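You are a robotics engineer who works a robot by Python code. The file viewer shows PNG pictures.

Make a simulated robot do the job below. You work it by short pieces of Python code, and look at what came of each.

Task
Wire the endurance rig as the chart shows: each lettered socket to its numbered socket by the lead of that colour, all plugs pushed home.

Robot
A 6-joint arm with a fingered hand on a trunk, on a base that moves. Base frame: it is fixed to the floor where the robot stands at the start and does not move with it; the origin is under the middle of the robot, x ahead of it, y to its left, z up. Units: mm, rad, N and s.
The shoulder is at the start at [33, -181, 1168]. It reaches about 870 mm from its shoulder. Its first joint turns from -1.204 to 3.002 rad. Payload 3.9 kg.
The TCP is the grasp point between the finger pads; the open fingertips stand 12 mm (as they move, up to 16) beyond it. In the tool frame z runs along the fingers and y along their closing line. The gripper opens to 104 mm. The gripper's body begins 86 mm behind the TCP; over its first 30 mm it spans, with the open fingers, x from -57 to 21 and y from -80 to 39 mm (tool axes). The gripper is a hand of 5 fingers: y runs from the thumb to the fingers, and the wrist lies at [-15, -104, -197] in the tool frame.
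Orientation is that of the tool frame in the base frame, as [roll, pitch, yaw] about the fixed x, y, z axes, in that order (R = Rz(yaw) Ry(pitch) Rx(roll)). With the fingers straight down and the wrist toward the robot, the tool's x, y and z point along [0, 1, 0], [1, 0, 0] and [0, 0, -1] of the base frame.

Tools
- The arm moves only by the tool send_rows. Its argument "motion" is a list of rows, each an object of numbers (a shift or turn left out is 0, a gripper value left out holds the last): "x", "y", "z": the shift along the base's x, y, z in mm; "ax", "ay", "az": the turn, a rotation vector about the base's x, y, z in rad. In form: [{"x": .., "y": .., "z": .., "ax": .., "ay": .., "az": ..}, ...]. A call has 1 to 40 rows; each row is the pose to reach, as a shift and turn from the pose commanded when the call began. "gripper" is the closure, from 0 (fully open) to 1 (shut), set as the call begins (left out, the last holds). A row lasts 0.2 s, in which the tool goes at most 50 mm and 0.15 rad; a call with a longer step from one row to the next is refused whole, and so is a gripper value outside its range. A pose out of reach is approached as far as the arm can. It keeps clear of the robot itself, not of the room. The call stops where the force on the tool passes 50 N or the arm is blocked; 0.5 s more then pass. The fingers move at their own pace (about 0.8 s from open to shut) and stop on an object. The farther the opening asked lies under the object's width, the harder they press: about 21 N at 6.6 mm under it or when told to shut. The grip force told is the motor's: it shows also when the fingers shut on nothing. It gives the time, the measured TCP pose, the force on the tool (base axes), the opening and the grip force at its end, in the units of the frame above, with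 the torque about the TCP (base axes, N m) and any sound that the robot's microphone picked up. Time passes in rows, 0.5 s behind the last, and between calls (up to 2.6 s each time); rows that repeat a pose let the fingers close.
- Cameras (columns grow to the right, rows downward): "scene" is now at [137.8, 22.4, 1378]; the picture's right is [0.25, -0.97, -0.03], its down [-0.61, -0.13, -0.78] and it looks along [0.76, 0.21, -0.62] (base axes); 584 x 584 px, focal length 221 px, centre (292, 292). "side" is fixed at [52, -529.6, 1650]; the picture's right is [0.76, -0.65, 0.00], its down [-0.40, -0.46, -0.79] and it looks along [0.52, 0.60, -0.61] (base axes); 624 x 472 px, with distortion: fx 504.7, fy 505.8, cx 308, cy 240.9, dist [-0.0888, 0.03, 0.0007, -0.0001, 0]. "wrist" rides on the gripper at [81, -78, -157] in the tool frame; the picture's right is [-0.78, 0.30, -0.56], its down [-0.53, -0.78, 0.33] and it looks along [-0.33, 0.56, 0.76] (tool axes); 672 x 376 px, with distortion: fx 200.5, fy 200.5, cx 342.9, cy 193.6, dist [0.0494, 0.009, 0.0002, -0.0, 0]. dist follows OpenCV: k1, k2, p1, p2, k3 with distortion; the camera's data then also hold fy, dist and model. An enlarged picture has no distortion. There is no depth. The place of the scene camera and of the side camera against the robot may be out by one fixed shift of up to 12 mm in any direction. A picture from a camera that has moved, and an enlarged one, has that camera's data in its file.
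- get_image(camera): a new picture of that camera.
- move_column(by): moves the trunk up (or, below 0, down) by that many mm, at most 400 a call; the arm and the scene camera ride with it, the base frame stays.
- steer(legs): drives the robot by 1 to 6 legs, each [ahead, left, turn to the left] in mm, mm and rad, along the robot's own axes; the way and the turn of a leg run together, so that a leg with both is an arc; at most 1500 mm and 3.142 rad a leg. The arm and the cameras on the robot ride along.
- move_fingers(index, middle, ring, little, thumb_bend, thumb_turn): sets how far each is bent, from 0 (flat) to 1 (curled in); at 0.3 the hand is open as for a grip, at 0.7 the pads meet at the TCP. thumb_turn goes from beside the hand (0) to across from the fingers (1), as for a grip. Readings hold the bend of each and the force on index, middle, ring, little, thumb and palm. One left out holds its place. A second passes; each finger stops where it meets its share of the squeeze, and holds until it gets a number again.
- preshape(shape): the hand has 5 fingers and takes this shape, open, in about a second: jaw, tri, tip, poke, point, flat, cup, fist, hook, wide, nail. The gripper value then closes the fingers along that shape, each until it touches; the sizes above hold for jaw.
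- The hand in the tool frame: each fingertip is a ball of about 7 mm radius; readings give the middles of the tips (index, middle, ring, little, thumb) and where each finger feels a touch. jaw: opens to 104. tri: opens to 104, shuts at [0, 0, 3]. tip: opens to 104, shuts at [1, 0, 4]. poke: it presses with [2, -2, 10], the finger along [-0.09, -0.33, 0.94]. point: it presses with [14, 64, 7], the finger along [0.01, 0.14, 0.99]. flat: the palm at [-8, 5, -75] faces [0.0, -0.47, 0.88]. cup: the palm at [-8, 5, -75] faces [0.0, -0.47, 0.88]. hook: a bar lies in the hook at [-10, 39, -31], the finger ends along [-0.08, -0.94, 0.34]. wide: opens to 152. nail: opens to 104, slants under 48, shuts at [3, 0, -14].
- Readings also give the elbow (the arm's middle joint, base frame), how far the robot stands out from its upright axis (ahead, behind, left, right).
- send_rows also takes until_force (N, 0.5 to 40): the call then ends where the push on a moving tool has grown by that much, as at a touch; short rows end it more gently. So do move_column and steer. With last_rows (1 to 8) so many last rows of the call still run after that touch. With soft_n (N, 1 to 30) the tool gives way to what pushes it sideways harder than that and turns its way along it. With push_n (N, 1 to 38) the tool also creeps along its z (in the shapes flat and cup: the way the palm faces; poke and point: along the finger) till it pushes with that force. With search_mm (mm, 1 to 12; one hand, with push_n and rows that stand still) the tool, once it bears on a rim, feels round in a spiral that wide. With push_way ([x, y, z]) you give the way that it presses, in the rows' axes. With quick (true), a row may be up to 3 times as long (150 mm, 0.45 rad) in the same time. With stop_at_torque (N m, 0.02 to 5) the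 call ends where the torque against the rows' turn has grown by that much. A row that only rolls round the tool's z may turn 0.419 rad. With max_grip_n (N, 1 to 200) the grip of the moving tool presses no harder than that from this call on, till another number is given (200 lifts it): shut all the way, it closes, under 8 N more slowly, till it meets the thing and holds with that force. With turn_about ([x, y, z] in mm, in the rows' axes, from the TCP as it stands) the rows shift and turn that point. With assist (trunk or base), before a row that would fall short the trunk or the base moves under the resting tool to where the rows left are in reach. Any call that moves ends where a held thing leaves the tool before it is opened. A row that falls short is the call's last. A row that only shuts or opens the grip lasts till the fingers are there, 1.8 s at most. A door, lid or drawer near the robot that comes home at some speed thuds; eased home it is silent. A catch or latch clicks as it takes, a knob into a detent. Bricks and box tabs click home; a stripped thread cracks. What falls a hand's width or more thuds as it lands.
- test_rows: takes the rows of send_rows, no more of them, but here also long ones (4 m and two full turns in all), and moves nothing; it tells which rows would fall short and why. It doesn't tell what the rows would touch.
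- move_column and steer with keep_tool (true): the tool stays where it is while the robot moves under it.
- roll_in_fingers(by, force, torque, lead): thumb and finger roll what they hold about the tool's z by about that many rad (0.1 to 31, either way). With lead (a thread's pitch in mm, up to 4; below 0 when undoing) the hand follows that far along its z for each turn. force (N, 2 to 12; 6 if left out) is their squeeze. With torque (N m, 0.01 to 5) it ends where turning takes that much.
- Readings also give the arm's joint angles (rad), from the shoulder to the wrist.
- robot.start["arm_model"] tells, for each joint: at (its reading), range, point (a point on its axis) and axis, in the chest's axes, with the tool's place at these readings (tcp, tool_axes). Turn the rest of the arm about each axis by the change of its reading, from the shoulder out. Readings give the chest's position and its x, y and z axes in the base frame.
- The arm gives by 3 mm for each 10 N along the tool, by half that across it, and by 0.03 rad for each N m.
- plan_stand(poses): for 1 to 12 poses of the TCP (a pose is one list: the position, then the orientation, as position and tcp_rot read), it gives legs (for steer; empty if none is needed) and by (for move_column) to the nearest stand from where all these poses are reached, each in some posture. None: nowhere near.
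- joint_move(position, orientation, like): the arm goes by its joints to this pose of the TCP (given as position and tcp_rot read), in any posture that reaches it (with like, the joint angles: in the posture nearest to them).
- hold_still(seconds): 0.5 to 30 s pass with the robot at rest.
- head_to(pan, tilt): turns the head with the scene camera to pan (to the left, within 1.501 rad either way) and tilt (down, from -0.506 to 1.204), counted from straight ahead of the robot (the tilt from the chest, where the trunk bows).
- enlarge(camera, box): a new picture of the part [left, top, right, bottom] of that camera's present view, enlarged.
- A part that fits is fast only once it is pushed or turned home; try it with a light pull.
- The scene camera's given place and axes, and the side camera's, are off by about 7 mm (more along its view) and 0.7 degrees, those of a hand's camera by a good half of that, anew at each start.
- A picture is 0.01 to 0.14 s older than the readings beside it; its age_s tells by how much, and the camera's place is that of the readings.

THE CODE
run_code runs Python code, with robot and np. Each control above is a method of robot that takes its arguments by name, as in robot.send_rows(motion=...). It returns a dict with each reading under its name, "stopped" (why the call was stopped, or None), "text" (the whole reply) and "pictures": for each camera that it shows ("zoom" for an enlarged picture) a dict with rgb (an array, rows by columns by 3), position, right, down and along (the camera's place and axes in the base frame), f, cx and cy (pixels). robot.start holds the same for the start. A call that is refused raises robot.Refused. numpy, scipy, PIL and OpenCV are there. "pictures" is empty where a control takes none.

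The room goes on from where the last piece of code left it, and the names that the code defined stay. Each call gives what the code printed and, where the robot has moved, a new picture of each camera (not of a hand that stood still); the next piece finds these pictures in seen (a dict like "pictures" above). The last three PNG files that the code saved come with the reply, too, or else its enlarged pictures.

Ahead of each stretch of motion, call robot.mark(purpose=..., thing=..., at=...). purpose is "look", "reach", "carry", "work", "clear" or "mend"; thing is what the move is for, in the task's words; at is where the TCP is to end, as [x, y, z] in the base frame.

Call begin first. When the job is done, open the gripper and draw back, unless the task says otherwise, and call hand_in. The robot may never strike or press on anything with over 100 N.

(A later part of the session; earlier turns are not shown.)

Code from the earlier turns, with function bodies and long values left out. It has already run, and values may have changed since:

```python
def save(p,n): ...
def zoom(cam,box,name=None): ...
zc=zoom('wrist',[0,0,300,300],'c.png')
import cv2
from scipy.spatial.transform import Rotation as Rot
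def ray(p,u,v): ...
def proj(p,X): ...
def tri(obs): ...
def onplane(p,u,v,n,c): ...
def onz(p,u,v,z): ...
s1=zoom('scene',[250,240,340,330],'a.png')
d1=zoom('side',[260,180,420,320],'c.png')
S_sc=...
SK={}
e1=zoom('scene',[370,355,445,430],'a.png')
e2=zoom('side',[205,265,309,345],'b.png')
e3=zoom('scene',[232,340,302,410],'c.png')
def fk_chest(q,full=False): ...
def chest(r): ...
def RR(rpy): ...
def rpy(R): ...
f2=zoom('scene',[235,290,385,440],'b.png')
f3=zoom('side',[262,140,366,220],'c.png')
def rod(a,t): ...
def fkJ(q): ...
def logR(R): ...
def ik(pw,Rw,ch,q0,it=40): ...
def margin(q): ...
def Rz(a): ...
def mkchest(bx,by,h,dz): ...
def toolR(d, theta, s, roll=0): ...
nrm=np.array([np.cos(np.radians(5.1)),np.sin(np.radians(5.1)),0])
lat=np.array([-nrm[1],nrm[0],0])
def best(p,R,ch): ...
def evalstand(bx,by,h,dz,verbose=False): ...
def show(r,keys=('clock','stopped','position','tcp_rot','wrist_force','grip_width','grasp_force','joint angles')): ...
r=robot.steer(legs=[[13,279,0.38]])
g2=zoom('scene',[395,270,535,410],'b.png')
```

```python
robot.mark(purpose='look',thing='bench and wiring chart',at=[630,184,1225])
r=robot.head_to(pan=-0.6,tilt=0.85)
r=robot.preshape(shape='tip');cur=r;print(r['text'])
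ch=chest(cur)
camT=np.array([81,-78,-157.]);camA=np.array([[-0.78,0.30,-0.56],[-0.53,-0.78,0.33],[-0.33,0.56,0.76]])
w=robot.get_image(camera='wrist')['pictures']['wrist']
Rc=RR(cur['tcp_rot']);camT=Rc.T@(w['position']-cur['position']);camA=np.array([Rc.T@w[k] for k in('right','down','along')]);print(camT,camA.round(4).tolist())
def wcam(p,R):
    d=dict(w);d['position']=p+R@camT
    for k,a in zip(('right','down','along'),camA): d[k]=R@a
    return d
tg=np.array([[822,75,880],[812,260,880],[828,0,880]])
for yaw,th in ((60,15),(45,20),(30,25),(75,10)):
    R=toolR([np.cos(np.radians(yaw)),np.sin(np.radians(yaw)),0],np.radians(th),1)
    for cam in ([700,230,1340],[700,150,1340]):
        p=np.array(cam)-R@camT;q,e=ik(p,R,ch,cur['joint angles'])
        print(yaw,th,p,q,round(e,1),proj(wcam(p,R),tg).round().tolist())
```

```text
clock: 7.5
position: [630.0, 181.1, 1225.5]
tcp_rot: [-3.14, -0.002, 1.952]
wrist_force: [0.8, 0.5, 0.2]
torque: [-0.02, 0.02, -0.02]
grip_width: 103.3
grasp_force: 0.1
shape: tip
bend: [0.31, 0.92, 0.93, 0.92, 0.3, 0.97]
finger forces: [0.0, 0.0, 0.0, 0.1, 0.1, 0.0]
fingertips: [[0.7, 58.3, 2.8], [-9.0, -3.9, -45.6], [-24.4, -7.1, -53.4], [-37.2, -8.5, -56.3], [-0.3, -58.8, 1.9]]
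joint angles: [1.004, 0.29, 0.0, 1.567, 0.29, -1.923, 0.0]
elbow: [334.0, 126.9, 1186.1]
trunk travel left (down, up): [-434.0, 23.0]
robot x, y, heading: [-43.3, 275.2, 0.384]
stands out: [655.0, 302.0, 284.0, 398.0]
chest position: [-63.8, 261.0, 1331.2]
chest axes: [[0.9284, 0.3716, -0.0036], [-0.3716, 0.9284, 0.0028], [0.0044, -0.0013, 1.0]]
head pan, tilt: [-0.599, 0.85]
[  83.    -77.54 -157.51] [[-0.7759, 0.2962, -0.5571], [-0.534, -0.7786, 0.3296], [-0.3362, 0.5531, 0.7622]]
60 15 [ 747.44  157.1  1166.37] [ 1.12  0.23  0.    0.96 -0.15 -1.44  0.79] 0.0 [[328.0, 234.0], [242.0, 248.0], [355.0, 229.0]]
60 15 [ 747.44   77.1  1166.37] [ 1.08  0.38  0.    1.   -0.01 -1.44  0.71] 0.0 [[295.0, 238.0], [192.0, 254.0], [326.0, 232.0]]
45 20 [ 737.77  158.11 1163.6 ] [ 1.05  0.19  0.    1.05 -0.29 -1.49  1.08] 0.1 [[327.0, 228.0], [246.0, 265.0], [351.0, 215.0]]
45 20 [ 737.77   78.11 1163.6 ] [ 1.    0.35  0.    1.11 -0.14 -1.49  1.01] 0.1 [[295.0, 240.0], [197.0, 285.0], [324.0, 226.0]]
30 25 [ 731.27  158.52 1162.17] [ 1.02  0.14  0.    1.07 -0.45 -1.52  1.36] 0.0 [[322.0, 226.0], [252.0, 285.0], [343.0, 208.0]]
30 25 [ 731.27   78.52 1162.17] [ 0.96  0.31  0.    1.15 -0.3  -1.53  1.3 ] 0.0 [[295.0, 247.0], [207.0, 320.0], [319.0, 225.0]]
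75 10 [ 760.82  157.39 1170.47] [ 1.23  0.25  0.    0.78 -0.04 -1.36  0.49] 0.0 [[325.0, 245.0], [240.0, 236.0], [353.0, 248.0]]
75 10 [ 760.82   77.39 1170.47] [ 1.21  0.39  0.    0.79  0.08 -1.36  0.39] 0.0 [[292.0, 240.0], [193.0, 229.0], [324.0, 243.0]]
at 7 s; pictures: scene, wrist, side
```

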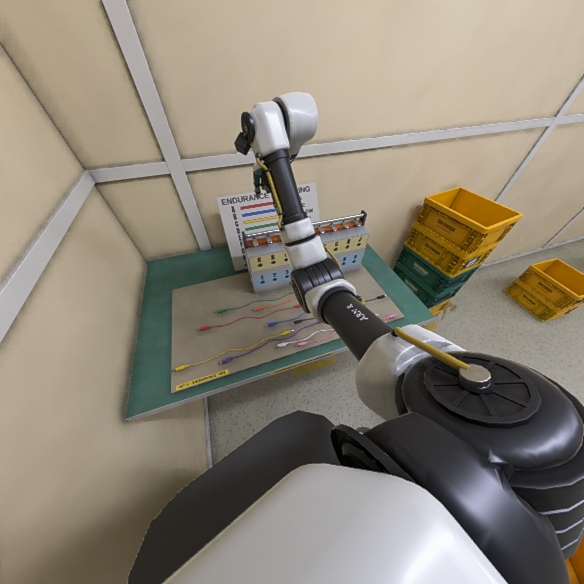

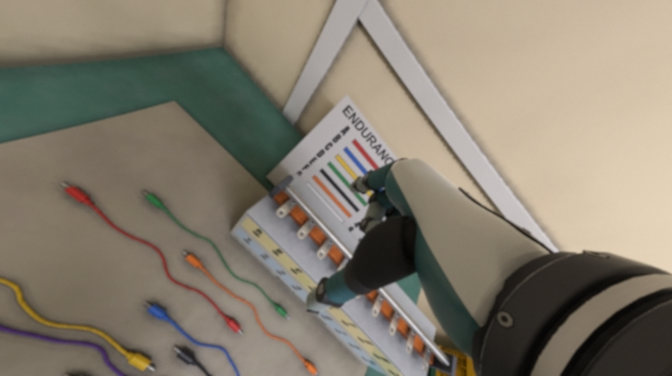

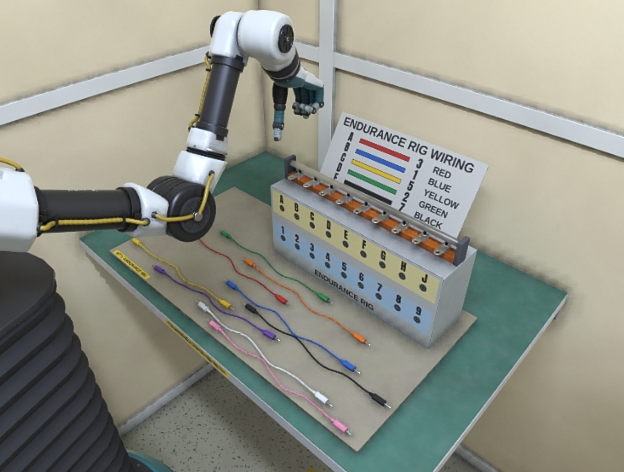

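```python
from scipy.spatial.transform import Slerp
from scipy.interpolate import PchipInterpolator
def pose(r=None):
    r=r or cur;return np.array(r['position'],float),RR(r['tcp_rot'])
def mkrows(wps,start=None,v=42,wv=0.13,ease=True):
    p0,R0=start or pose()
    P=[p0]+[np.array(a,float) for a,b in wps];Rs=[R0]+[b for a,b in wps]
    seg=[max(np.linalg.norm(P[i+1]-P[i])/v,np.linalg.norm(logR(Rs[i+1]@Rs[i].T))/wv,1e-3) for i in range(len(wps))]
    T=np.r_[0,np.cumsum(seg)]
    fp=PchipInterpolator(T,np.array(P));fr=Slerp(T,Rot.from_matrix(np.array(Rs)))
    n=int(np.ceil(T[-1]))+(1 if ease and T[-1]>1 else 0)
    while True:
        if ease and n>=3:
            wgt=np.ones(n);wgt[0]=0.55;wgt[-1]=0.45;ts=np.cumsum(wgt)/wgt.sum()*T[-1]
        else: ts=np.arange(1,n+1)/n*T[-1]
        ts=np.minimum(ts,T[-1]);pp=fp(ts);rr=fr(ts).as_matrix()
        dp=np.linalg.norm(np.diff(np.vstack([p0,pp]),axis=0),axis=1).max()
        al=[R0]+list(rr);dr=max(np.linalg.norm(logR(al[i+1]@al[i].T)) for i in range(n))
        if dp<49 and dr<0.147: break
        n+=1
    rows=[]
    for p,R in zip(pp,rr):
        a=Rot.from_matrix(R@R0.T).as_rotvec();d=p-p0
        rows.append(dict(x=float(d[0]),y=float(d[1]),z=float(d[2]),ax=float(a[0]),ay=float(a[1]),az=float(a[2])))
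    return rows,pp,rr
def chk(pp,rr,q=None,ch=None):
    q=np.array(cur['joint angles'] if q is None else q);ch=ch or chest(cur);m=9;em=0;dq=0
    for p,R in zip(pp,rr):
        q2,e=ik(p,R,ch,q);dq=max(dq,np.abs(q2-q).max());q=q2;m=min(m,margin(q));em=max(em,e)
    return dict(n=len(pp),margin=round(float(m),2),err=round(float(em),1),dq=round(float(dq),2),q=q.round(2).tolist())
def go(wps,g=None,start=None,v=42,wv=0.13,**kw):
    global cur
    rows,pp,rr=mkrows(wps,start,v,wv)
    if g is not None:
        for x in rows: x['gripper']=g
    cur=robot.send_rows(motion=rows,**kw);show(cur)
    p,R=pose();print('  err',p-pp[-1],np.degrees(logR(R@rr[-1].T)))
    return cur
def dirv(deg): return np.array([np.cos(np.radians(deg)),np.sin(np.radians(deg)),0])
R=toolR(dirv(75),np.radians(10),1);p=np.array([761,77,1178.])
rows,pp,rr=mkrows([(p,R)]);print(chk(pp,rr));print(robot.test_rows(motion=rows)['text'])
robot.mark(purpose='look',thing='last rows of the wiring chart',at=p.tolist())
go([(p,R)])
g1=zoom('wrist',[200,130,400,330],'a.png')
```

```text
{'n': 7, 'margin': 0.14, 'err': 0.1, 'dq': 0.18, 'q': [1.23, 0.39, 0.0, 0.78, 0.08, -1.37, 0.38]}
every row is in reach
fingertips at the last pose, as now bent (base frame): [[816.0, 66.0, 1177.0], [752.0, 64.0, 1223.0], [744.0, 48.0, 1227.0], [739.0, 37.0, 1228.0], [703.0, 95.0, 1178.0]]
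{'clock': 10.2, 'stopped': None, 'position': [759.9, 79.7, 1179.3], 'tcp_rot': [3.137, -0.173, 1.309], 'wrist_force': [0.7, 0.1, 0.0], 'grip_width': 103.9, 'grasp_force': 0.1, 'joint angles': [1.211, 0.389, 0.0, 0.838, 0.072, -1.401, 0.393]}
  err [-1.1  2.7  1.3] [-0.15 -0.23 -0.05]
at 10 s; pictures: scene, wrist, side, a.png
```

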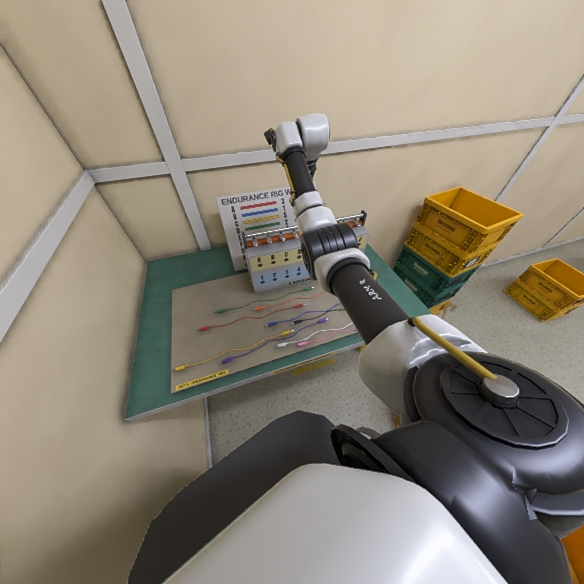

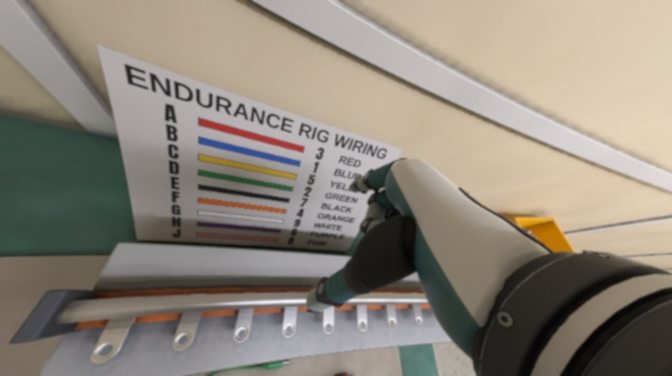

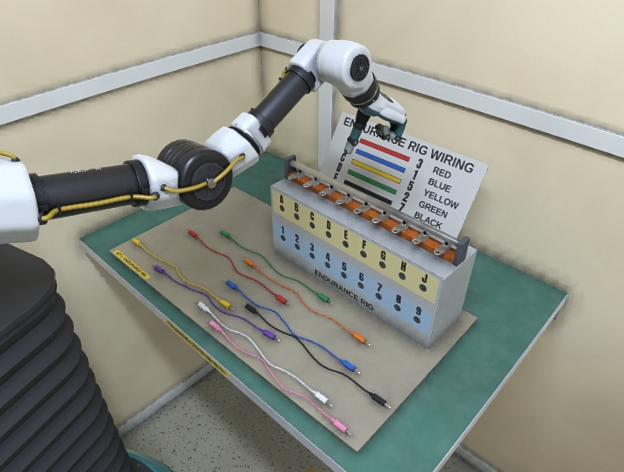

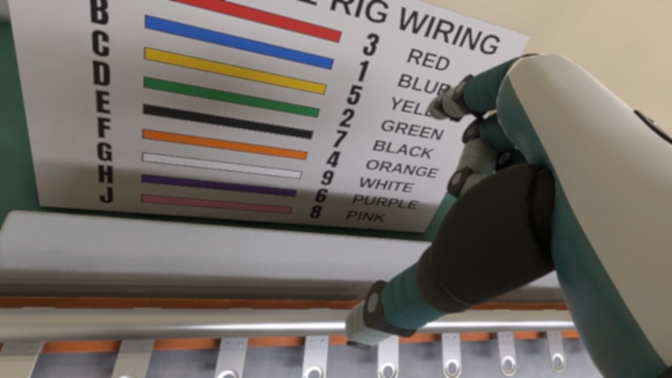

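```python
g1=zoom('wrist',[260,175,372,255],'a.png')
r=robot.get_image(camera='side');show(r);print(r['chest position'],cur['chest position'])
h1=zoom('side',[270,190,374,290]);h2=zoom('side',[350,230,454,345],'b.png')
h3=zoom('side',[290,30,430,170],'c.png')
```

```text
{'clock': None, 'stopped': None, 'position': None, 'tcp_rot': None, 'wrist_force': None, 'grip_width': None, 'grasp_force': None, 'joint angles': None}
Traceback (most recent call last):
  File "code16", line 2, in <module>
    r=robot.get_image(camera='side');show(r);print(r['chest position'],cur['chest position'])
                                                   ~^^^^^^^^^^^^^^^^^^
KeyError: 'chest position'
at 10 s; pictures: a.png
```

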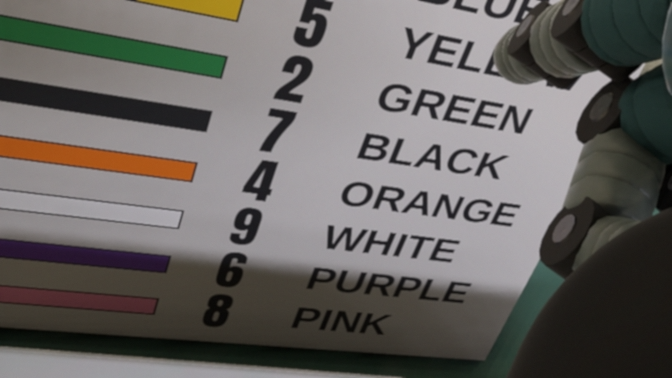

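```python
print(r.keys(),r['text'])
h1=zoom('side',[270,190,374,290],'a.png');h2=zoom('side',[350,240,454,335],'b.png')
h3=zoom('side',[320,70,424,170],'c.png')
print(zoom('wrist',[260,175,372,255])['position'],seen['wrist']['position'],cur['pictures']['wrist']['position'])
```

```text
dict_keys(['stopped', 'text', 'taken', 'pictures']) taken
Traceback (most recent call last):
  File "code17", line 4, in <module>
    print(zoom('wrist',[260,175,372,255])['position'],seen['wrist']['position'],cur['pictures']['wrist']['position'])
                                                                                ~~~~~~~~~~~~~~~^^^^^^^^^
KeyError: 'wrist'
at 10 s; pictures: a.png, b.png, c.png
```

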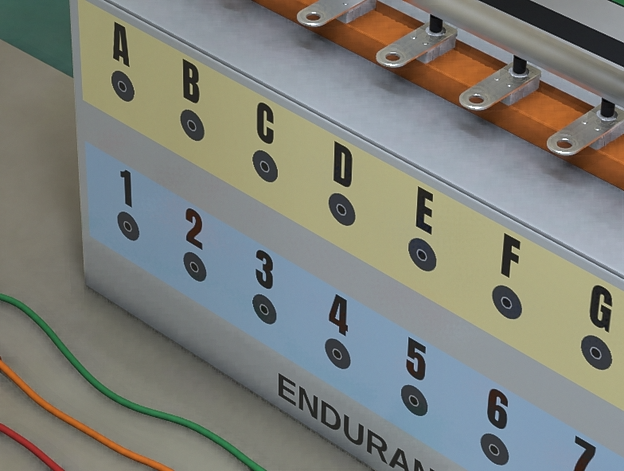

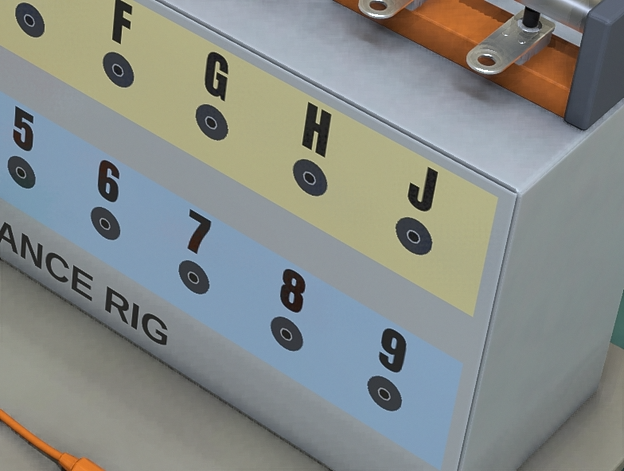

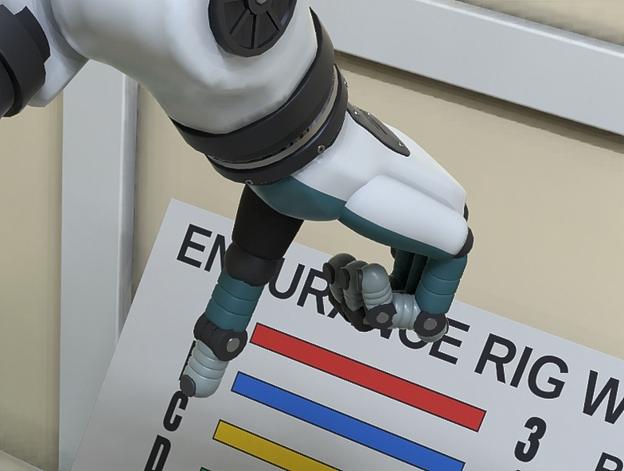

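```python
from scipy import ndimage as ndi
from scipy.optimize import least_squares
def discfit(p,u,v,rad):
    g=p['rgb'].astype(float).mean(2);H,W=g.shape;R=int(rad*1.7)+2
    u0,v0=int(round(u)),int(round(v))
    if u0-R<0 or v0-R<0 or u0+R>=W or v0+R>=H: return None
    sub=cv2.resize(g[v0-R:v0+R+1,u0-R:u0+R+1],None,fx=4,fy=4,interpolation=cv2.INTER_CUBIC)
    th=(np.percentile(sub,8)+np.percentile(sub,70))/2
    m=ndi.binary_fill_holes(sub<th);m=ndi.binary_opening(m,iterations=max(1,int(rad*0.8)))
    lab,n=ndi.label(m);l=lab[lab.shape[0]//2,lab.shape[1]//2]
    if l==0: return None
    cy,cx=ndi.center_of_mass(lab==l)
    return (u0-R+(cx+.5)/4-.5,v0-R+(cy+.5)/4-.5)
OBS=[]
for k,(p,u,v) in S_sc.items():
    d=discfit(p,u,v,17);OBS.append(('scene',p,k,*(d or (u,v))))
hs={'A':(h1,122,86),'B':(h1,192,125),'C':(h1,265,166),'D':(h1,342,209),'E':(h1,422,254),'F':(h1,507,301),'1':(h1,128,226),'2':(h1,195,267),'3':(h1,264,309),'4':(h1,338,353),'5':(h1,414,400),'6':(h2,105,223),'G':(h2,211,122),'H':(h2,310,177),'J':(h2,414,236),'7':(h2,194,277),'8':(h2,286,333),'9':(h2,385,393)}
for k,(p,u,v) in hs.items():
    d=discfit(p,u,v,15);OBS.append(('side',p,k,*(d or (u,v))))
for k,uv in {'G':(101,30),'H':(180,78),'J':(247,119),'7':(137,115),'8':(195,145),'9':(245,172)}.items():
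    d=discfit(zc,*uv,10);OBS.append(('wrist',zc,k,*(d or uv)));print(k,uv,d)
for k,uv in {'A':(184,399),'B':(265,429),'C':(351,461),'1':(143,471),'2':(217,502),'3':(296,534),'4':(379,568)}.items():
    d=discfit(g2,*uv,13);OBS.append(('scene',g2,k,*(d or uv)));print(k,uv,d)
k1=zoom('wrist',[80,290,300,376],'a.png');k2=zoom('wrist',[180,100,330,200],'b.png');k3=zoom('side',[330,120,434,200],'c.png')
```

```text
G (101, 30) (np.float64(100.26645923520924), np.float64(29.357683982683984))
H (180, 78) (np.float64(180.10529497098645), np.float64(78.16906431334623))
J (247, 119) (np.float64(246.66145833333334), np.float64(118.8459595959596))
7 (137, 115) (np.float64(137.2546671165092), np.float64(114.26872469635627))
8 (195, 145) (np.float64(194.94879603399434), np.float64(145.27443342776203))
9 (245, 172) (np.float64(245.22123149394346), np.float64(172.33260430686406))
A (184, 399) (np.float64(183.94838766211006), np.float64(398.59634595162987))
B (265, 429) (np.float64(264.2342326139089), np.float64(428.5339528377298))
C (351, 461) (np.float64(350.0341952374121), np.float64(460.5374587577105))
1 (143, 471) (np.float64(143.39408150064682), np.float64(471.3023393704183))
2 (217, 502) (np.float64(216.8385850178359), np.float64(501.36117717003566))
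3 (296, 534) (np.float64(294.96242606201827), np.float64(533.35765818247))
4 (379, 568) None
at 10 s; pictures: a.png, b.png, c.png
```

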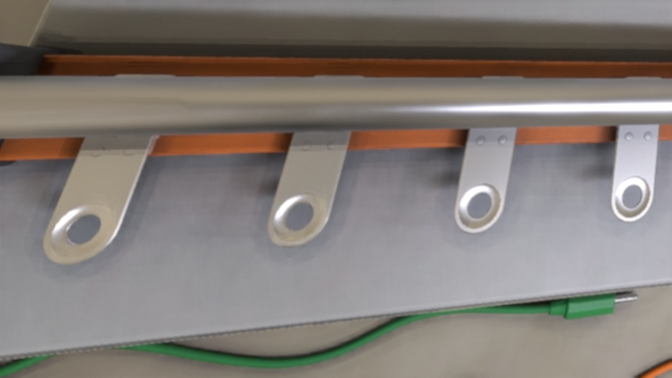

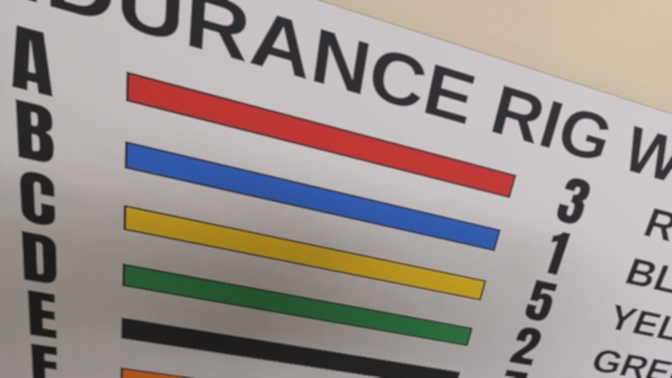

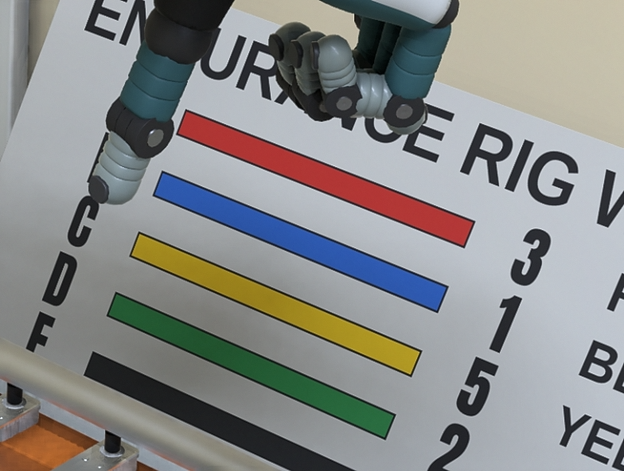

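```python
def add(cam,p,d):
    for k,uv in d.items(): OBS.append((cam,p,k,*uv))
add('wrist',k2,{'rTL':(128,73),'rTR':(515,176),'yTL':(124.5,206),'yTR':(485,281),'gTL':(123.5,264.5),'gTR':(471.5,328.5)})
add('side',k3,{'rTL':(186,110),'rTR':(474.5,221),'yTL':(139,232),'yTR':(421.5,351),'gTL':(116,292.5),'gTR':(395,414.5)})
add('scene',g2,{'rTL':(212,110),'rTR':(423,162),'yTL':(191,170.5),'yTR':(400,227),'gTL':(181,200),'gTR':(388,259)})
add('wrist',k1,{'t1':(83,229),'t2':(298,215),'t3':(479,204),'t4':(631,195),'greenR':(638,296)})
add('side',f3,{'t1':(177,221),'t2':(267,267),'t3':(361,315),'t4':(461,365)})
add('scene',s1,{'t1':(117,93),'t2':(223,98),'t3':(333,104),'t4':(444,109),'greenR':(526,573)})
add('side',d1,{'greenR':(286,415)})
add('wrist',zc,{'orangeR':(146,222),'blueR':(127,296),'blackR':(217,349)})
add('scene',f2,{'orangeR':(559,205),'redR':(287,211),'purpleR':(361,326)});add('scene',e1,{'blueR':(190,75),'blackR':(502,169)})
add('scene',e3,{'yellowR':(362,252),'blueL':(118,96),'blackL':(364,176),'pinkL':(250,425)})
add('side',e2,{'yellowR':(180,266),'blueL':(121,87),'blackL':(230,222),'pinkL':(21,320),'redR':(506,240),'purpleR':(446,445)})
CAL={c:np.zeros(6) for c in ('scene','side','wrist')}
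def corr(p,cam,x=None):
    x=CAL[cam] if x is None else x
    A=np.stack([p['right'],p['down'],p['along']],1);d=dict(p);d['position']=p['position']+A@x[:3]
    B=A@Rot.from_rotvec(x[3:]/1000).as_matrix();d['right'],d['down'],d['along']=B.T;return d
SKEY='ABCDEFGHJ123456789'
def sockpos(k,g):
    i=SKEY.index(k);n=np.array([np.cos(g[3]/1000),np.sin(g[3]/1000),0]);l=np.array([-n[1],n[0],0])
    return g[:3]-l*g[4]*(i%9)-np.array([0,0,g[5]])*(i//9)
KNOWN=[]  # (cam,pic,X,u,v,sigma_mm)
def BA(verbose=True,extra=None):
    global G,PTS
    names=sorted({o[2] for o in OBS if o[2] not in SKEY or len(o[2])>1})
    names=[n for n in names if sum(o[2]==n for o in OBS)>1]
    X0=[tri([(o[1],o[3],o[4]) for o in OBS if o[2]==n])[0] for n in names]
    x0=np.r_[CAL['scene'],CAL['side'],CAL['wrist'],SK['A'],89,47.6,84,np.ravel(X0)]
    use=[o for o in OBS if o[2] in names or (len(o[2])==1)]
    def res(x):
        cal=dict(scene=x[:6],side=x[6:12],wrist=x[12:18]);g=x[18:24];Pp=dict(zip(names,x[24:].reshape(-1,3)));out=[];cache={}
        for cam,p,k,u,v in use:
            X=sockpos(k,g) if len(k)==1 else Pp[k]
            if id(p) not in cache: cache[id(p)]=corr(p,cam,cal[cam])
            c=cache[id(p)];dist=(X-c['position'])@c['along']
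            out+=list((proj(c,X)[0]-[u,v])*dist/p['f']/(0.4 if len(k)==1 else 0.8))
        for cam,p,X,u,v,sg in KNOWN:
            c=corr(p,cam,cal[cam]);dist=(X-c['position'])@c['along'];out+=list((proj(c,X)[0]-[u,v])*dist/p['f']/sg)
        out+=list(x[:6]/[4,4,7,7,7,7])+list(x[6:12]/[5,5,8,7,7,7])+list(x[12:18]/[2.5,2.5,4,4,4,4])
        if extra: out+=list(extra(g,Pp))
        return np.array(out)
    s=least_squares(res,x0,loss='soft_l1',f_scale=2);x=s.x
    CAL.update(scene=x[:6],side=x[6:12],wrist=x[12:18]);G=x[18:24];PTS=dict(zip(names,x[24:].reshape(-1,3)))
    sd=np.sqrt(np.diag(np.linalg.inv(s.jac.T@s.jac)))
    if verbose:
        print('rms',np.sqrt(np.mean(s.fun**2)));print(CAL);print('G',G,'sd',sd[18:24])
        for i,o in enumerate(use):
            if np.abs(s.fun[2*i:2*i+2]).max()>2: print('  out',o[0],o[2],s.fun[2*i:2*i+2])
        if KNOWN: print('known res',s.fun[2*len(use):2*len(use)+2*len(KNOWN)])
BA()
for k in PTS:
    if k[-1] in 'LR' and k[0]!=k[0].upper() and len(k)>3: print(k,PTS[k])
# fingertips in the side picture
p,R=pose();print(proj(corr(h3,'side'),p+(R@np.array(cur['fingertips']).T).T))
k4=zoom('wrist',[280,150,420,330],'a.png');print(proj(corr(k4,'wrist'),p+(R@np.array(cur['fingertips']).T).T))
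```

```text
rms 0.3523479178280079
{'scene': array([-0.44, -0.22, -0.62,  0.14, -2.09,  5.99]), 'side': array([ 0.49,  5.07, -0.96,  2.32,  0.24,  2.49]), 'wrist': array([-1.15, -3.21, -2.38,  0.24, -2.52, -7.07])}
G [ 633.04  234.49 1006.07   84.31   48.01   85.08] sd [1.34 1.24 2.95 0.93 0.05 0.22]
blackL [462.98 167.03 863.75]
blackR [ 507.63 -230.19  865.17]
blueL [474.03 257.84 863.93]
blueR [ 521.26 -139.42  864.54]
greenR [610.85  34.8  865.32]
orangeR [ 586.42 -103.06  864.95]
pinkL [375.68 173.76 865.31]
purpleR [455.52  26.05 866.02]
redR [534.96  90.07 866.37]
yellowR [435.22 158.81 865.53]
[[434.53 338.76]
 [348.7  280.75]
 [365.43 288.28]
 [377.84 288.59]
 [205.85 391.59]]
[[354.49  85.75]
 [412.11 178.17]
 [457.62 204.64]
 [493.06 221.1 ]
 [273.29 323.6 ]]
at 10 s; pictures: a.png
```

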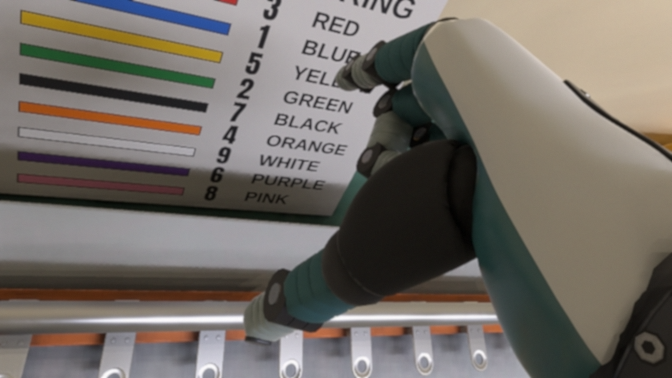

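```python
m1=zoom('scene',[250,105,347,202],'a.png')
p,R=pose()
print('cam',proj(corr(m1,'scene'),p+R@camT),np.linalg.norm(p+R@camT-m1['position'])/m1['f'])
c3=corr(h3,'side')
def toolpt(c,u,v,xt):
    X=onplane(c,u,v,R[:,0],R[:,0]@p+xt);return R.T@(X-p)
for n,u,v,xt in [('little PIP',430,326,-54),('little DIP',385,318,-52),('little MCP',468,243,-54),('mid PIP?',432,330,-11),('thumb IP',233,344,-10),('thumb ball',203,381,0),('thumb nail',187,385,0)]:
    print(n,toolpt(c3,u,v,xt))
c4=corr(k4,'wrist')
for n,u,v,xt in [('index PIP',374,56,14),('index DIP',345,76,9),('thumb IP',273,293,10)]:
    print(n,toolpt(c4,u,v,xt))
```

```text
cam [[138.64 230.27]] 0.5142284469821096
little PIP [-54.     8.16 -51.55]
little DIP [-52.   -14.17 -59.46]
little MCP [-54.    17.37 -89.14]
mid PIP? [-11.    46.2  -11.84]
thumb IP [-10.   -56.72 -28.9 ]
thumb ball [ -0.   -62.03  -4.33]
thumb nail [ -0.   -69.86  -4.24]
index PIP [ 14.    49.45 -32.26]
index DIP [ 9.   55.9  -1.45]
thumb IP [ 10.   -51.81  -8.62]
at 10 s; pictures: a.png
```

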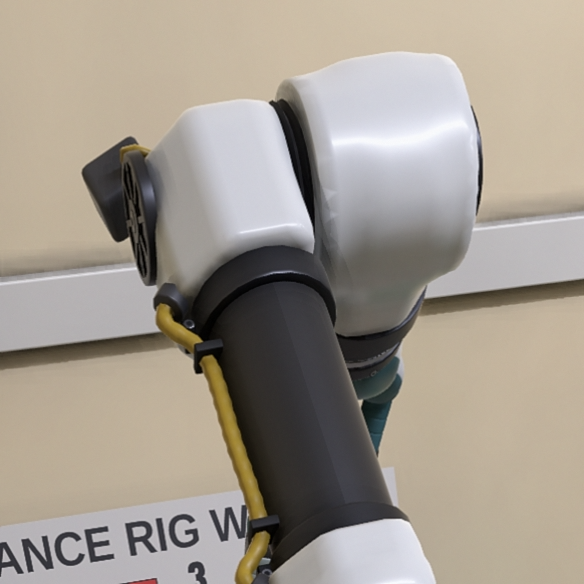

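```python
def frame():
    global nrm,lat
    nrm=np.array([np.cos(G[3]/1000),np.sin(G[3]/1000),0]);lat=np.array([-nrm[1],nrm[0],0])
frame()
def ab(X): 
    d=np.array(X)-G[:3];return np.array([-d@nrm,d@lat,X[2]])
def X_ab(a,b,z): 
    X=G[:3]-nrm*a+lat*b;return np.array([X[0],X[1],z])
PIN=np.array([0.3,0,3.3])
def tcp_for(X,R): return np.array(X)-R@PIN
gR=PTS['greenR']-dirv(-82.2)*29;print(ab(gR))
R1=toolR(dirv(-50),np.radians(42),-1)
p1=tcp_for(gR+[0,0,55]-nrm*15,R1)
p,R=pose()
Rm=Slerp([0,1],Rot.from_matrix([R,R1]))([0.3,0.7]).as_matrix()
wps=[(np.array([630,70,1170.]),Rm[0]),(np.array([570,62,1050.]),Rm[1]),(p1,R1)]
rows,pp,rr=mkrows(wps);print(chk(pp,rr));print(np.array([ab(x) for x in pp]))
print(robot.test_rows(motion=rows)['text'])
```

```text
[  40.42 -168.16  865.32]
{'n': 12, 'margin': 0.26, 'err': 0.2, 'dq': 0.32, 'q': [0.1, 0.34, 0.0, 1.67, -0.1, -0.92, -0.43]}
[[ -86.61 -164.47 1179.  ]
 [ -41.73 -163.79 1177.07]
 [  -4.82 -163.47 1173.66]
 [  20.7  -163.75 1168.8 ]
 [  41.08 -164.51 1152.5 ]
 [  58.82 -165.41 1124.03]
 [  71.64 -166.19 1089.33]
 [  77.25 -166.56 1054.3 ]
 [  76.34 -166.62 1020.26]
 [  71.93 -166.69  982.63]
 [  62.68 -166.64  942.03]
 [  56.57 -166.53  922.97]]
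every row is in reach
fingertips at the last pose, as now bent (base frame): [[636.0, 99.0, 922.0], [572.0, 80.0, 964.0], [574.0, 73.0, 981.0], [575.0, 70.0, 993.0], [545.0, 24.0, 922.0]]
at 10 s; pictures: scene, wrist, side
```

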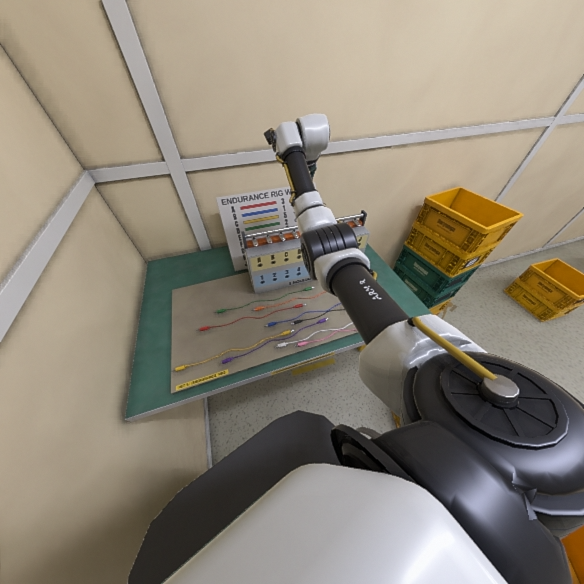

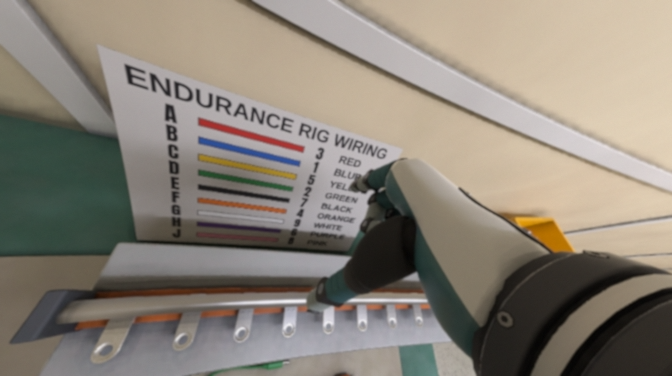

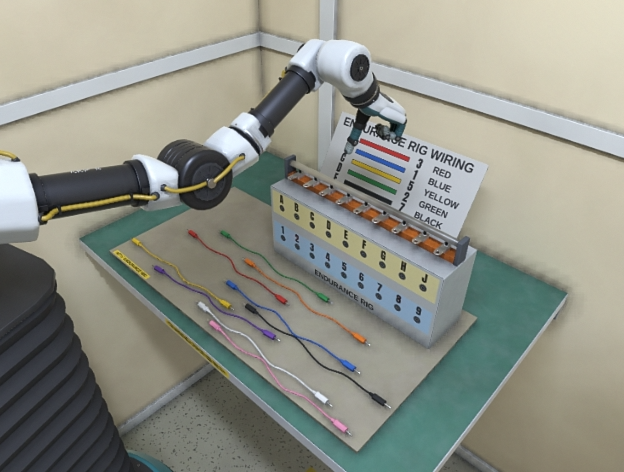

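```python
ZMAT=858.
def spheres(wd=30):
    h=wd/2+7
    S={'itip':(0.5,h,3.5,7),'idip':(3,h*0.7+22,-9,8),'ipip':(5,h*0.3+42,-32,9),'imcp':(8,22,-66,13),
       'ttip':(0,-h,2.5,7),'tip':(0,-h*0.7-12,-25,10),'tmcp':(0,-h*0.3-28,-60,17),
       'mpip':(-11,33,-27,9),'rpip':(-30,25,-36,9),'lpip':(-48,10,-51,9),'ldip':(-45,-12,-58,8),'lmcp':(-46,15,-88,13),
       'palm':(-17,-20,-105,42),'flange':(-15,-65,-145,45),'wrist':(-15,-104,-197,62),'cam':(87,-84,-166,30)}
    return S
PLUGGED={}
def clear(pp,rr,wd=30,skip=()):
    S=spheres(wd);names=list(S);A=np.array([S[n] for n in names]);out={}
    for i,(p,R) in enumerate(zip(pp,rr)):
        X=p+A[:,:3]@R.T;Q=np.array([ab(x) for x in X])
        def box(lo,hi): return np.linalg.norm(np.maximum(0,np.maximum(lo-Q,Q-hi)),axis=1)-A[:,3]
        ds={'rig':box(np.array([-118,-422,800]),np.array([0,38,G[2]+44])),'rail':box(np.array([-80,-425,1000]),np.array([-22,42,G[2]+99])),'mat':Q[:,2]-ZMAT-A[:,3]}
        for k in PLUGGED:
            if k in skip: continue
            s=ab(sockpos(k,G));aa=np.clip(Q[:,0],0,36);d=np.sqrt((Q[:,0]-aa)**2+(Q[:,1]-s[1])**2+(Q[:,2]-s[2])**2)-7.5-A[:,3]
            if d.min()<25: ds['plug'+k]=d
        for k,d in ds.items():
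            j=d.argmin()
            if k not in out or d[j]<out[k][0]: out[k]=(round(float(d[j]),1),names[j],i)
    return out
wps=[(np.array([620,70,1170.]),Rm[0]),(np.array([555,62,1050.]),Rm[1]),(p1,R1)]
rows,pp,rr=mkrows(wps);print(chk(pp,rr),clear(pp,rr,34))
robot.mark(purpose='reach',thing='right plug of the green lead',at=p1.tolist())
go(wps,g=0.68);print(cur['fingertips'],cur['bend'])
```

```text
{'n': 12, 'margin': 0.24, 'err': 0.2, 'dq': 0.33, 'q': [0.1, 0.34, 0.0, 1.67, -0.1, -0.92, -0.43]} {'rig': (21.6, 'idip', 11), 'rail': (57.3, 'idip', 5), 'mat': (55.0, 'itip', 11)}
Traceback (most recent call last):
  File "code22", line 27, in <module>
    go(wps,g=0.68);print(cur['fingertips'],cur['bend'])
    ~~^^^^^^^^^^^^
  File "code15", line 36, in go
    cur=robot.send_rows(motion=rows,**kw);show(cur)
Refused: a row must be an object with the names that the interface gives
at 10 s; pictures: none, as the robot has not moved
```

```python
def go(wps,g=None,start=None,v=42,wv=0.13,**kw):
    global cur,CMD
    rows,pp,rr=mkrows(wps,start,v,wv)
    if g is not None: kw['gripper']=g
    cur=robot.send_rows(motion=rows,**kw);show(cur)
    p,R=pose();print('  err',p-pp[-1],np.degrees(logR(R@rr[-1].T)))
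    return cur
go(wps,g=0.68);print(cur['text'])
```

```text
{'clock': 13.6, 'stopped': None, 'position': [589.6, 62.5, 922.4], 'tcp_rot': [-3.14, 0.734, 2.264], 'wrist_force': [0.4, 0.5, -0.3], 'grip_width': 33.5, 'grasp_force': 0.1, 'joint angles': [0.099, 0.335, 0.0, 1.674, -0.113, -0.932, -0.424]}
  err [-1.09 -1.28 -0.57] [-0.09  0.02 -0.34]
clock: 13.6
position: [589.6, 62.5, 922.4]
tcp_rot: [-3.14, 0.734, 2.264]
wrist_force: [0.4, 0.5, -0.3]
torque: [0.0, -0.02, 0.03]
grip_width: 33.5
grasp_force: 0.1
shape: tip
bend: [0.57, 0.93, 0.95, 0.96, 0.58, 1.0]
finger forces: [0.0, 0.0, 0.1, 0.0, 0.0, 0.0]
fingertips: [[-0.1, 23.7, 3.3], [-8.4, -4.7, -46.2], [-25.4, -6.2, -54.8], [-37.0, -7.6, -61.4], [-0.6, -25.6, 2.8]]
joint angles: [0.099, 0.335, 0.0, 1.674, -0.113, -0.932, -0.424]
elbow: [132.9, 33.8, 1021.1]
joints allow a turn about the tool's z of: [2.967, -2.793]
trunk travel left (down, up): [-434.0, 23.0]
robot x, y, heading: [-43.3, 275.2, 0.384]
stands out: [547.0, 302.0, 284.0, 455.0]
chest position: [-65.0, 259.6, 1330.8]
chest axes: [[0.9284, 0.3716, -0.0024], [-0.3716, 0.9284, 0.0029], [0.0033, -0.0018, 1.0]]
head pan, tilt: [-0.599, 0.85]
at 14 s; pictures: scene, wrist, side
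```

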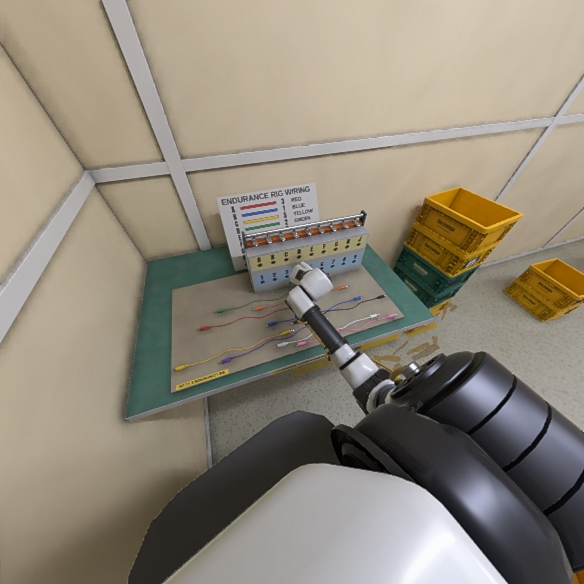

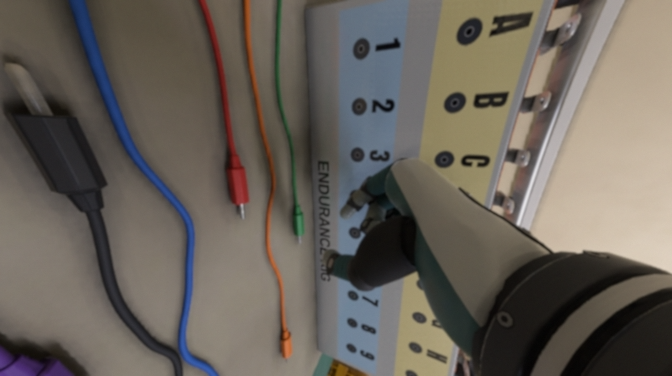

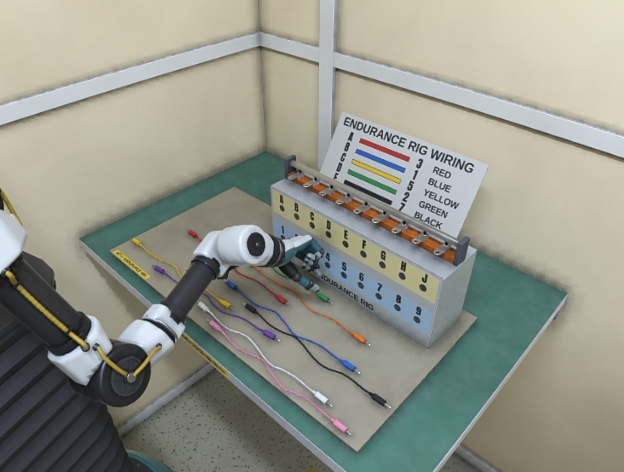

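```python
def autosock(cam,keys,draw=None):
    full=robot.get_image(camera=cam)['pictures'][cam];c=corr(full,cam);H,W=full['rgb'].shape[:2];out=[]
    for k in keys:
        X=sockpos(k,G);u,v=proj(c,X)[0];hw=W/12;hh=H/12
        l=int(np.clip(u-hw,0,W-2*hw));t=int(np.clip(v-hh,0,H-2*hh))
        z=zoom(cam,[l,t,int(l+2*hw),int(t+2*hh)]);cz=corr(z,cam);uv=proj(cz,X)[0];rad=7.5*z['f']/((X-cz['position'])@cz['along'])
        d=discfit(z,*uv,rad)
        if d is not None: d=discfit(z,*d,rad)
        print(k,None if d is None else (np.array(d)-uv)/rad*7.5)
        if d is not None: out.append((cam,z,k,*d))
    return out
def sheet(obs,name,R=60):
    T=[]
    for cam,z,k,u,v in obs:
        im=cv2.copyMakeBorder(z['rgb'],R,R,R,R,cv2.BORDER_CONSTANT);u0,v0=int(round(u)),int(round(v))
        t=im[v0:v0+2*R,u0:u0+2*R].copy();cv2.drawMarker(t,(R,R),(255,0,0),cv2.MARKER_CROSS,10);cv2.putText(t,k,(2,14),0,0.5,(255,0,0));T.append(t)
    while len(T)%5: T.append(T[0]*0)
    save(np.vstack([np.hstack(T[i:i+5]) for i in range(0,len(T),5)]),name)
o1=autosock('wrist','123ABC789J');o2=autosock('scene','ACEGJ189');sheet(o1+o2,'a.png')
n1=zoom('wrist',[220,150,400,290],'b.png');n2=zoom('side',[255,235,359,315],'c.png')
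```

```text
1 [-2.25  0.11]
2 [-2.4   0.67]
3 [-2.6   1.05]
A [-1.2   0.31]
B [-1.57  1.01]
C [-1.92  1.46]
7 [-3.08  1.31]
8 [-3.21  1.07]
9 [-3.33  0.76]
J None
A [0.24 0.88]
C [0.3  0.93]
E [0.5  0.92]
G [0.64 0.91]
J [0.72 0.94]
1 [0.19 1.03]
8 [0.58 0.98]
9 [0.66 1.04]
at 14 s; pictures: a.png, b.png, c.png
```

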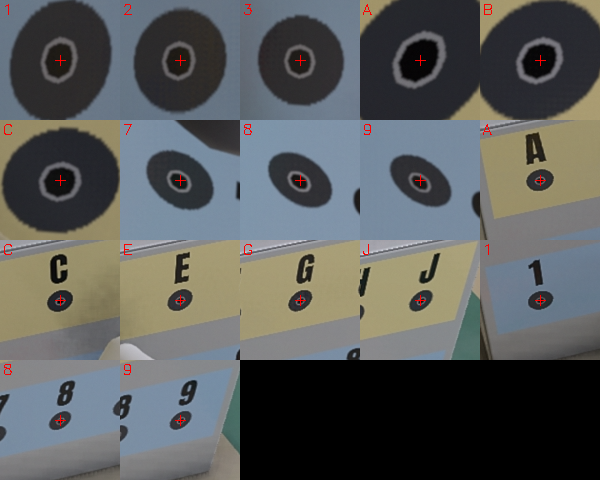

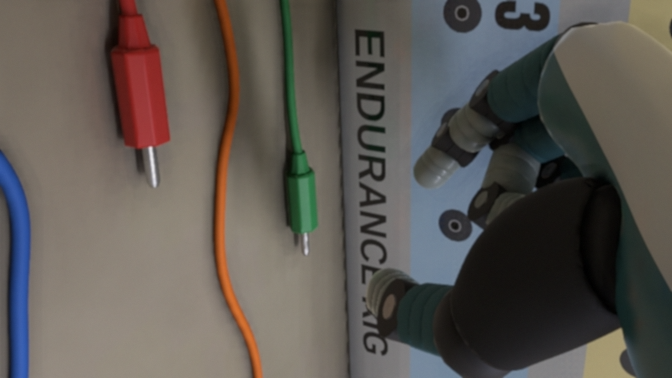

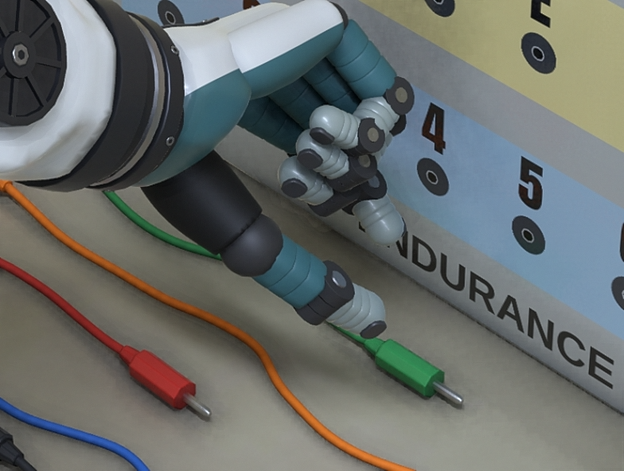

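```python
OBS+=o1+o2
add('wrist',n1,{'redR':(154,187),'greenR':(306,255)});add('side',n2,{'greenR':(463,405),'redR':(211,418)})
BA();frame()
p,R=pose();FT=p+np.array(cur['fingertips'])@R.T
print(proj(corr(n1,'wrist'),FT[[0,4]]),proj(corr(n2,'side'),FT[[0,4]]))
for n,a,b in [('index',(429,172),(391,232)),('thumb',(381,290),(371,321))]:
    X,e=tri([(corr(n1,'wrist'),*a),(corr(n2,'side'),*b)]);print(n,R.T@(X-p),e)
for k in ('greenR','redR','orangeR','blueR','blackR','blackL','yellowR'): print(k,PTS[k],ab(PTS[k]))
cw=corr(n1,'wrist');cs=corr(n2,'side')
for n,u,v,xt in [('iPIP',483,100,12),('iDIP',447,143,9),('tIP',391,305,10)]: print(n,toolpt(cw,u,v,xt))
for n,u,v,xt in [('lPIP',400,96,-53),('lDIP',371,135,-50),('iDIP',375,186,-8),('tIP',338,280,-10)]: print(n,toolpt(cs,u,v,xt))
for n,a,b in [('g tip',(306,255),(463,405)),('g front',(303,230),(435,384)),('g relief end',(297,152),(364,341)),('r front',(148,144),(186,397)),('r rear',(136,46),(137,362)),('r rel end',(130,16),(121,349))]:
    X,e=tri([(cw,*a),(cs,*b)]);print(n,ab(X),e)
```

```text
rms 0.49528508912464975
{'scene': array([ 1.29,  3.04, -3.11,  4.11, -2.59,  6.89]), 'side': array([ 2.23,  7.49, -3.75,  3.45, -1.09,  2.33]), 'wrist': array([  1.33,  -2.91,  -2.58,  -2.95,  -4.19, -11.12])}
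G [ 631.94  232.96 1006.26   83.88   48.1    85.16] sd [0.47 0.37 0.55 0.69 0.03 0.15]
[[426.26 177.65]
 [382.72 302.81]] [[387.62 235.61]
 [367.4  323.92]]
index [-0.54 26.66  4.09] [0.3, 0.3]
thumb [  0.49 -21.42   5.04] [0.1, 0.1]
greenR [608.6   32.08 866.56] [  40.09 -198.21  866.56]
redR [533.36  88.08 866.38] [ 110.37 -136.11  866.38]
orangeR [ 585.21 -105.05  864.62] [  74.88 -332.9   864.62]
blueR [ 519.93 -141.43  863.98] [ 142.98 -363.68  863.98]
blackR [ 506.45 -232.49  864.09] [ 164.05 -453.3   864.09]
blackL [461.8  165.49 863.54] [175.19 -52.97 863.54]
yellowR [434.01 157.26 865.26] [203.58 -58.85 865.26]
iPIP [ 12.    33.66 -40.37]
iDIP [  9.    25.41 -20.88]
tIP [ 10.   -32.81 -23.69]
lPIP [-53.    14.79 -48.06]
lDIP [-50.   -11.47 -54.19]
iDIP [ -8.    29.69 -14.1 ]
tIP [-10.   -31.46 -22.11]
g tip [  40.38 -198.57  866.54] [0.3, 0.3]
g front [  41.56 -185.11  867.77] [0.7, 0.7]
g relief end [  42.74 -149.65  867.67] [0.4, 0.4]
r front [ 110.85 -122.88  867.5 ] [0.4, 0.4]
r rear [110.56 -95.98 867.68] [0.1, 0.1]
r rel end [111.63 -87.98 869.21] [0.6, 0.6]
at 14 s; pictures: none, as the robot has not moved
```

```python
def spheres(wd=30):
    h=wd/2+7
    return {'itip':(0.5,h,3.5,7),'idip':(3,h*0.75+9,-18,8),'ipip':(5,h*0.45+23,-40,9),'imcp':(8,22,-70,13),
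       'ttip':(0,-h,2.5,7),'tip':(0,-h*0.7-14,-23,10),'tmcp':(0,-h*0.3-35,-60,17),
       'mpip':(-11,22,-27,9),'rpip':(-29,19,-35,9),'lpip':(-46,14,-48,9),'ldip':(-43,-11,-54,8),'lmcp':(-46,15,-88,13),
       'palm':(-17,-20,-105,42),'flange':(-15,-65,-145,45),'wrist':(-15,-104,-197,62),'cam':(87,-84,-166,30)}
ZMAT=860.5;ZAX=867.5
gX=X_ab(42.5,-167.5,ZAX)
R1=toolR(dirv(-83+10),np.radians(45),-1)
p1=tcp_for(gX+[0,0,16]-nrm*3,R1)
wps=[(p1,R1)]
rows,pp,rr=mkrows(wps,v=25);print(chk(pp,rr),clear(pp,rr,27))
robot.mark(purpose='reach',thing='right plug of the green lead',at=tcp_for(gX,R1).tolist())
go(wps,g=0.745,v=25);print(cur['fingertips'])
def views(X,names=('wrist','side','scene'),k=6):
    out={}
    for cam,fn in zip(names,'abc'):
        full=robot.get_image(camera=cam)['pictures'][cam];c=corr(full,cam);H,W=full['rgb'].shape[:2]
        u,v=proj(c,X)[0];kk=k if cam!='wrist' else k*0.75;hw=W/2/kk;hh=H/2/kk
        l=int(np.clip(u-hw,0,W-2*hw));t=int(np.clip(v-hh,0,H-2*hh))
        out[cam]=corr(zoom(cam,[l,t,int(l+2*hw),int(t+2*hh)],fn+'.png'),cam)
    return out
V=views(gX+[0,0,8])
p,R=pose();FT=p+np.array(cur['fingertips'])@R.T
for c in V: print(c,proj(V[c],FT[[0,4]]).round().tolist(),proj(V[c],gX))
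```

```text
{'n': 5, 'margin': 0.56, 'err': 0.0, 'dq': 0.14, 'q': [0.26, 0.16, 0.0, 1.3, -0.66, -0.95, 0.04]} {'rig': (12.2, 'ipip', 4), 'rail': (49.6, 'lmcp', 4), 'mat': (15.7, 'itip', 4)}
{'clock': 15.2, 'stopped': None, 'position': [600.6, 64.7, 886.5], 'tcp_rot': [-3.14, 0.781, 1.872], 'wrist_force': [-0.7, 0.4, -1.0], 'grip_width': 26.5, 'grasp_force': 0.1, 'joint angles': [0.262, 0.161, 0.0, 1.311, -0.646, -0.955, 0.031]}
  err [0.58 0.44 0.45] [0.22 0.14 0.19]
[[-0.1, 19.4, 4.0], [-8.4, -4.7, -46.2], [-25.4, -6.2, -54.8], [-35.7, -8.4, -62.2], [-0.3, -21.3, 2.2]]
wrist [[396.0, 132.0], [340.0, 302.0]] [[303.92 183.65]]
side [[339.0, 194.0], [280.0, 254.0]] [[315.42 252.72]]
scene [[285.0, 269.0], [317.0, 308.0]] [[297.49 302.28]]
at 15 s; pictures: scene, wrist, side, a.png, b.png, c.png
```

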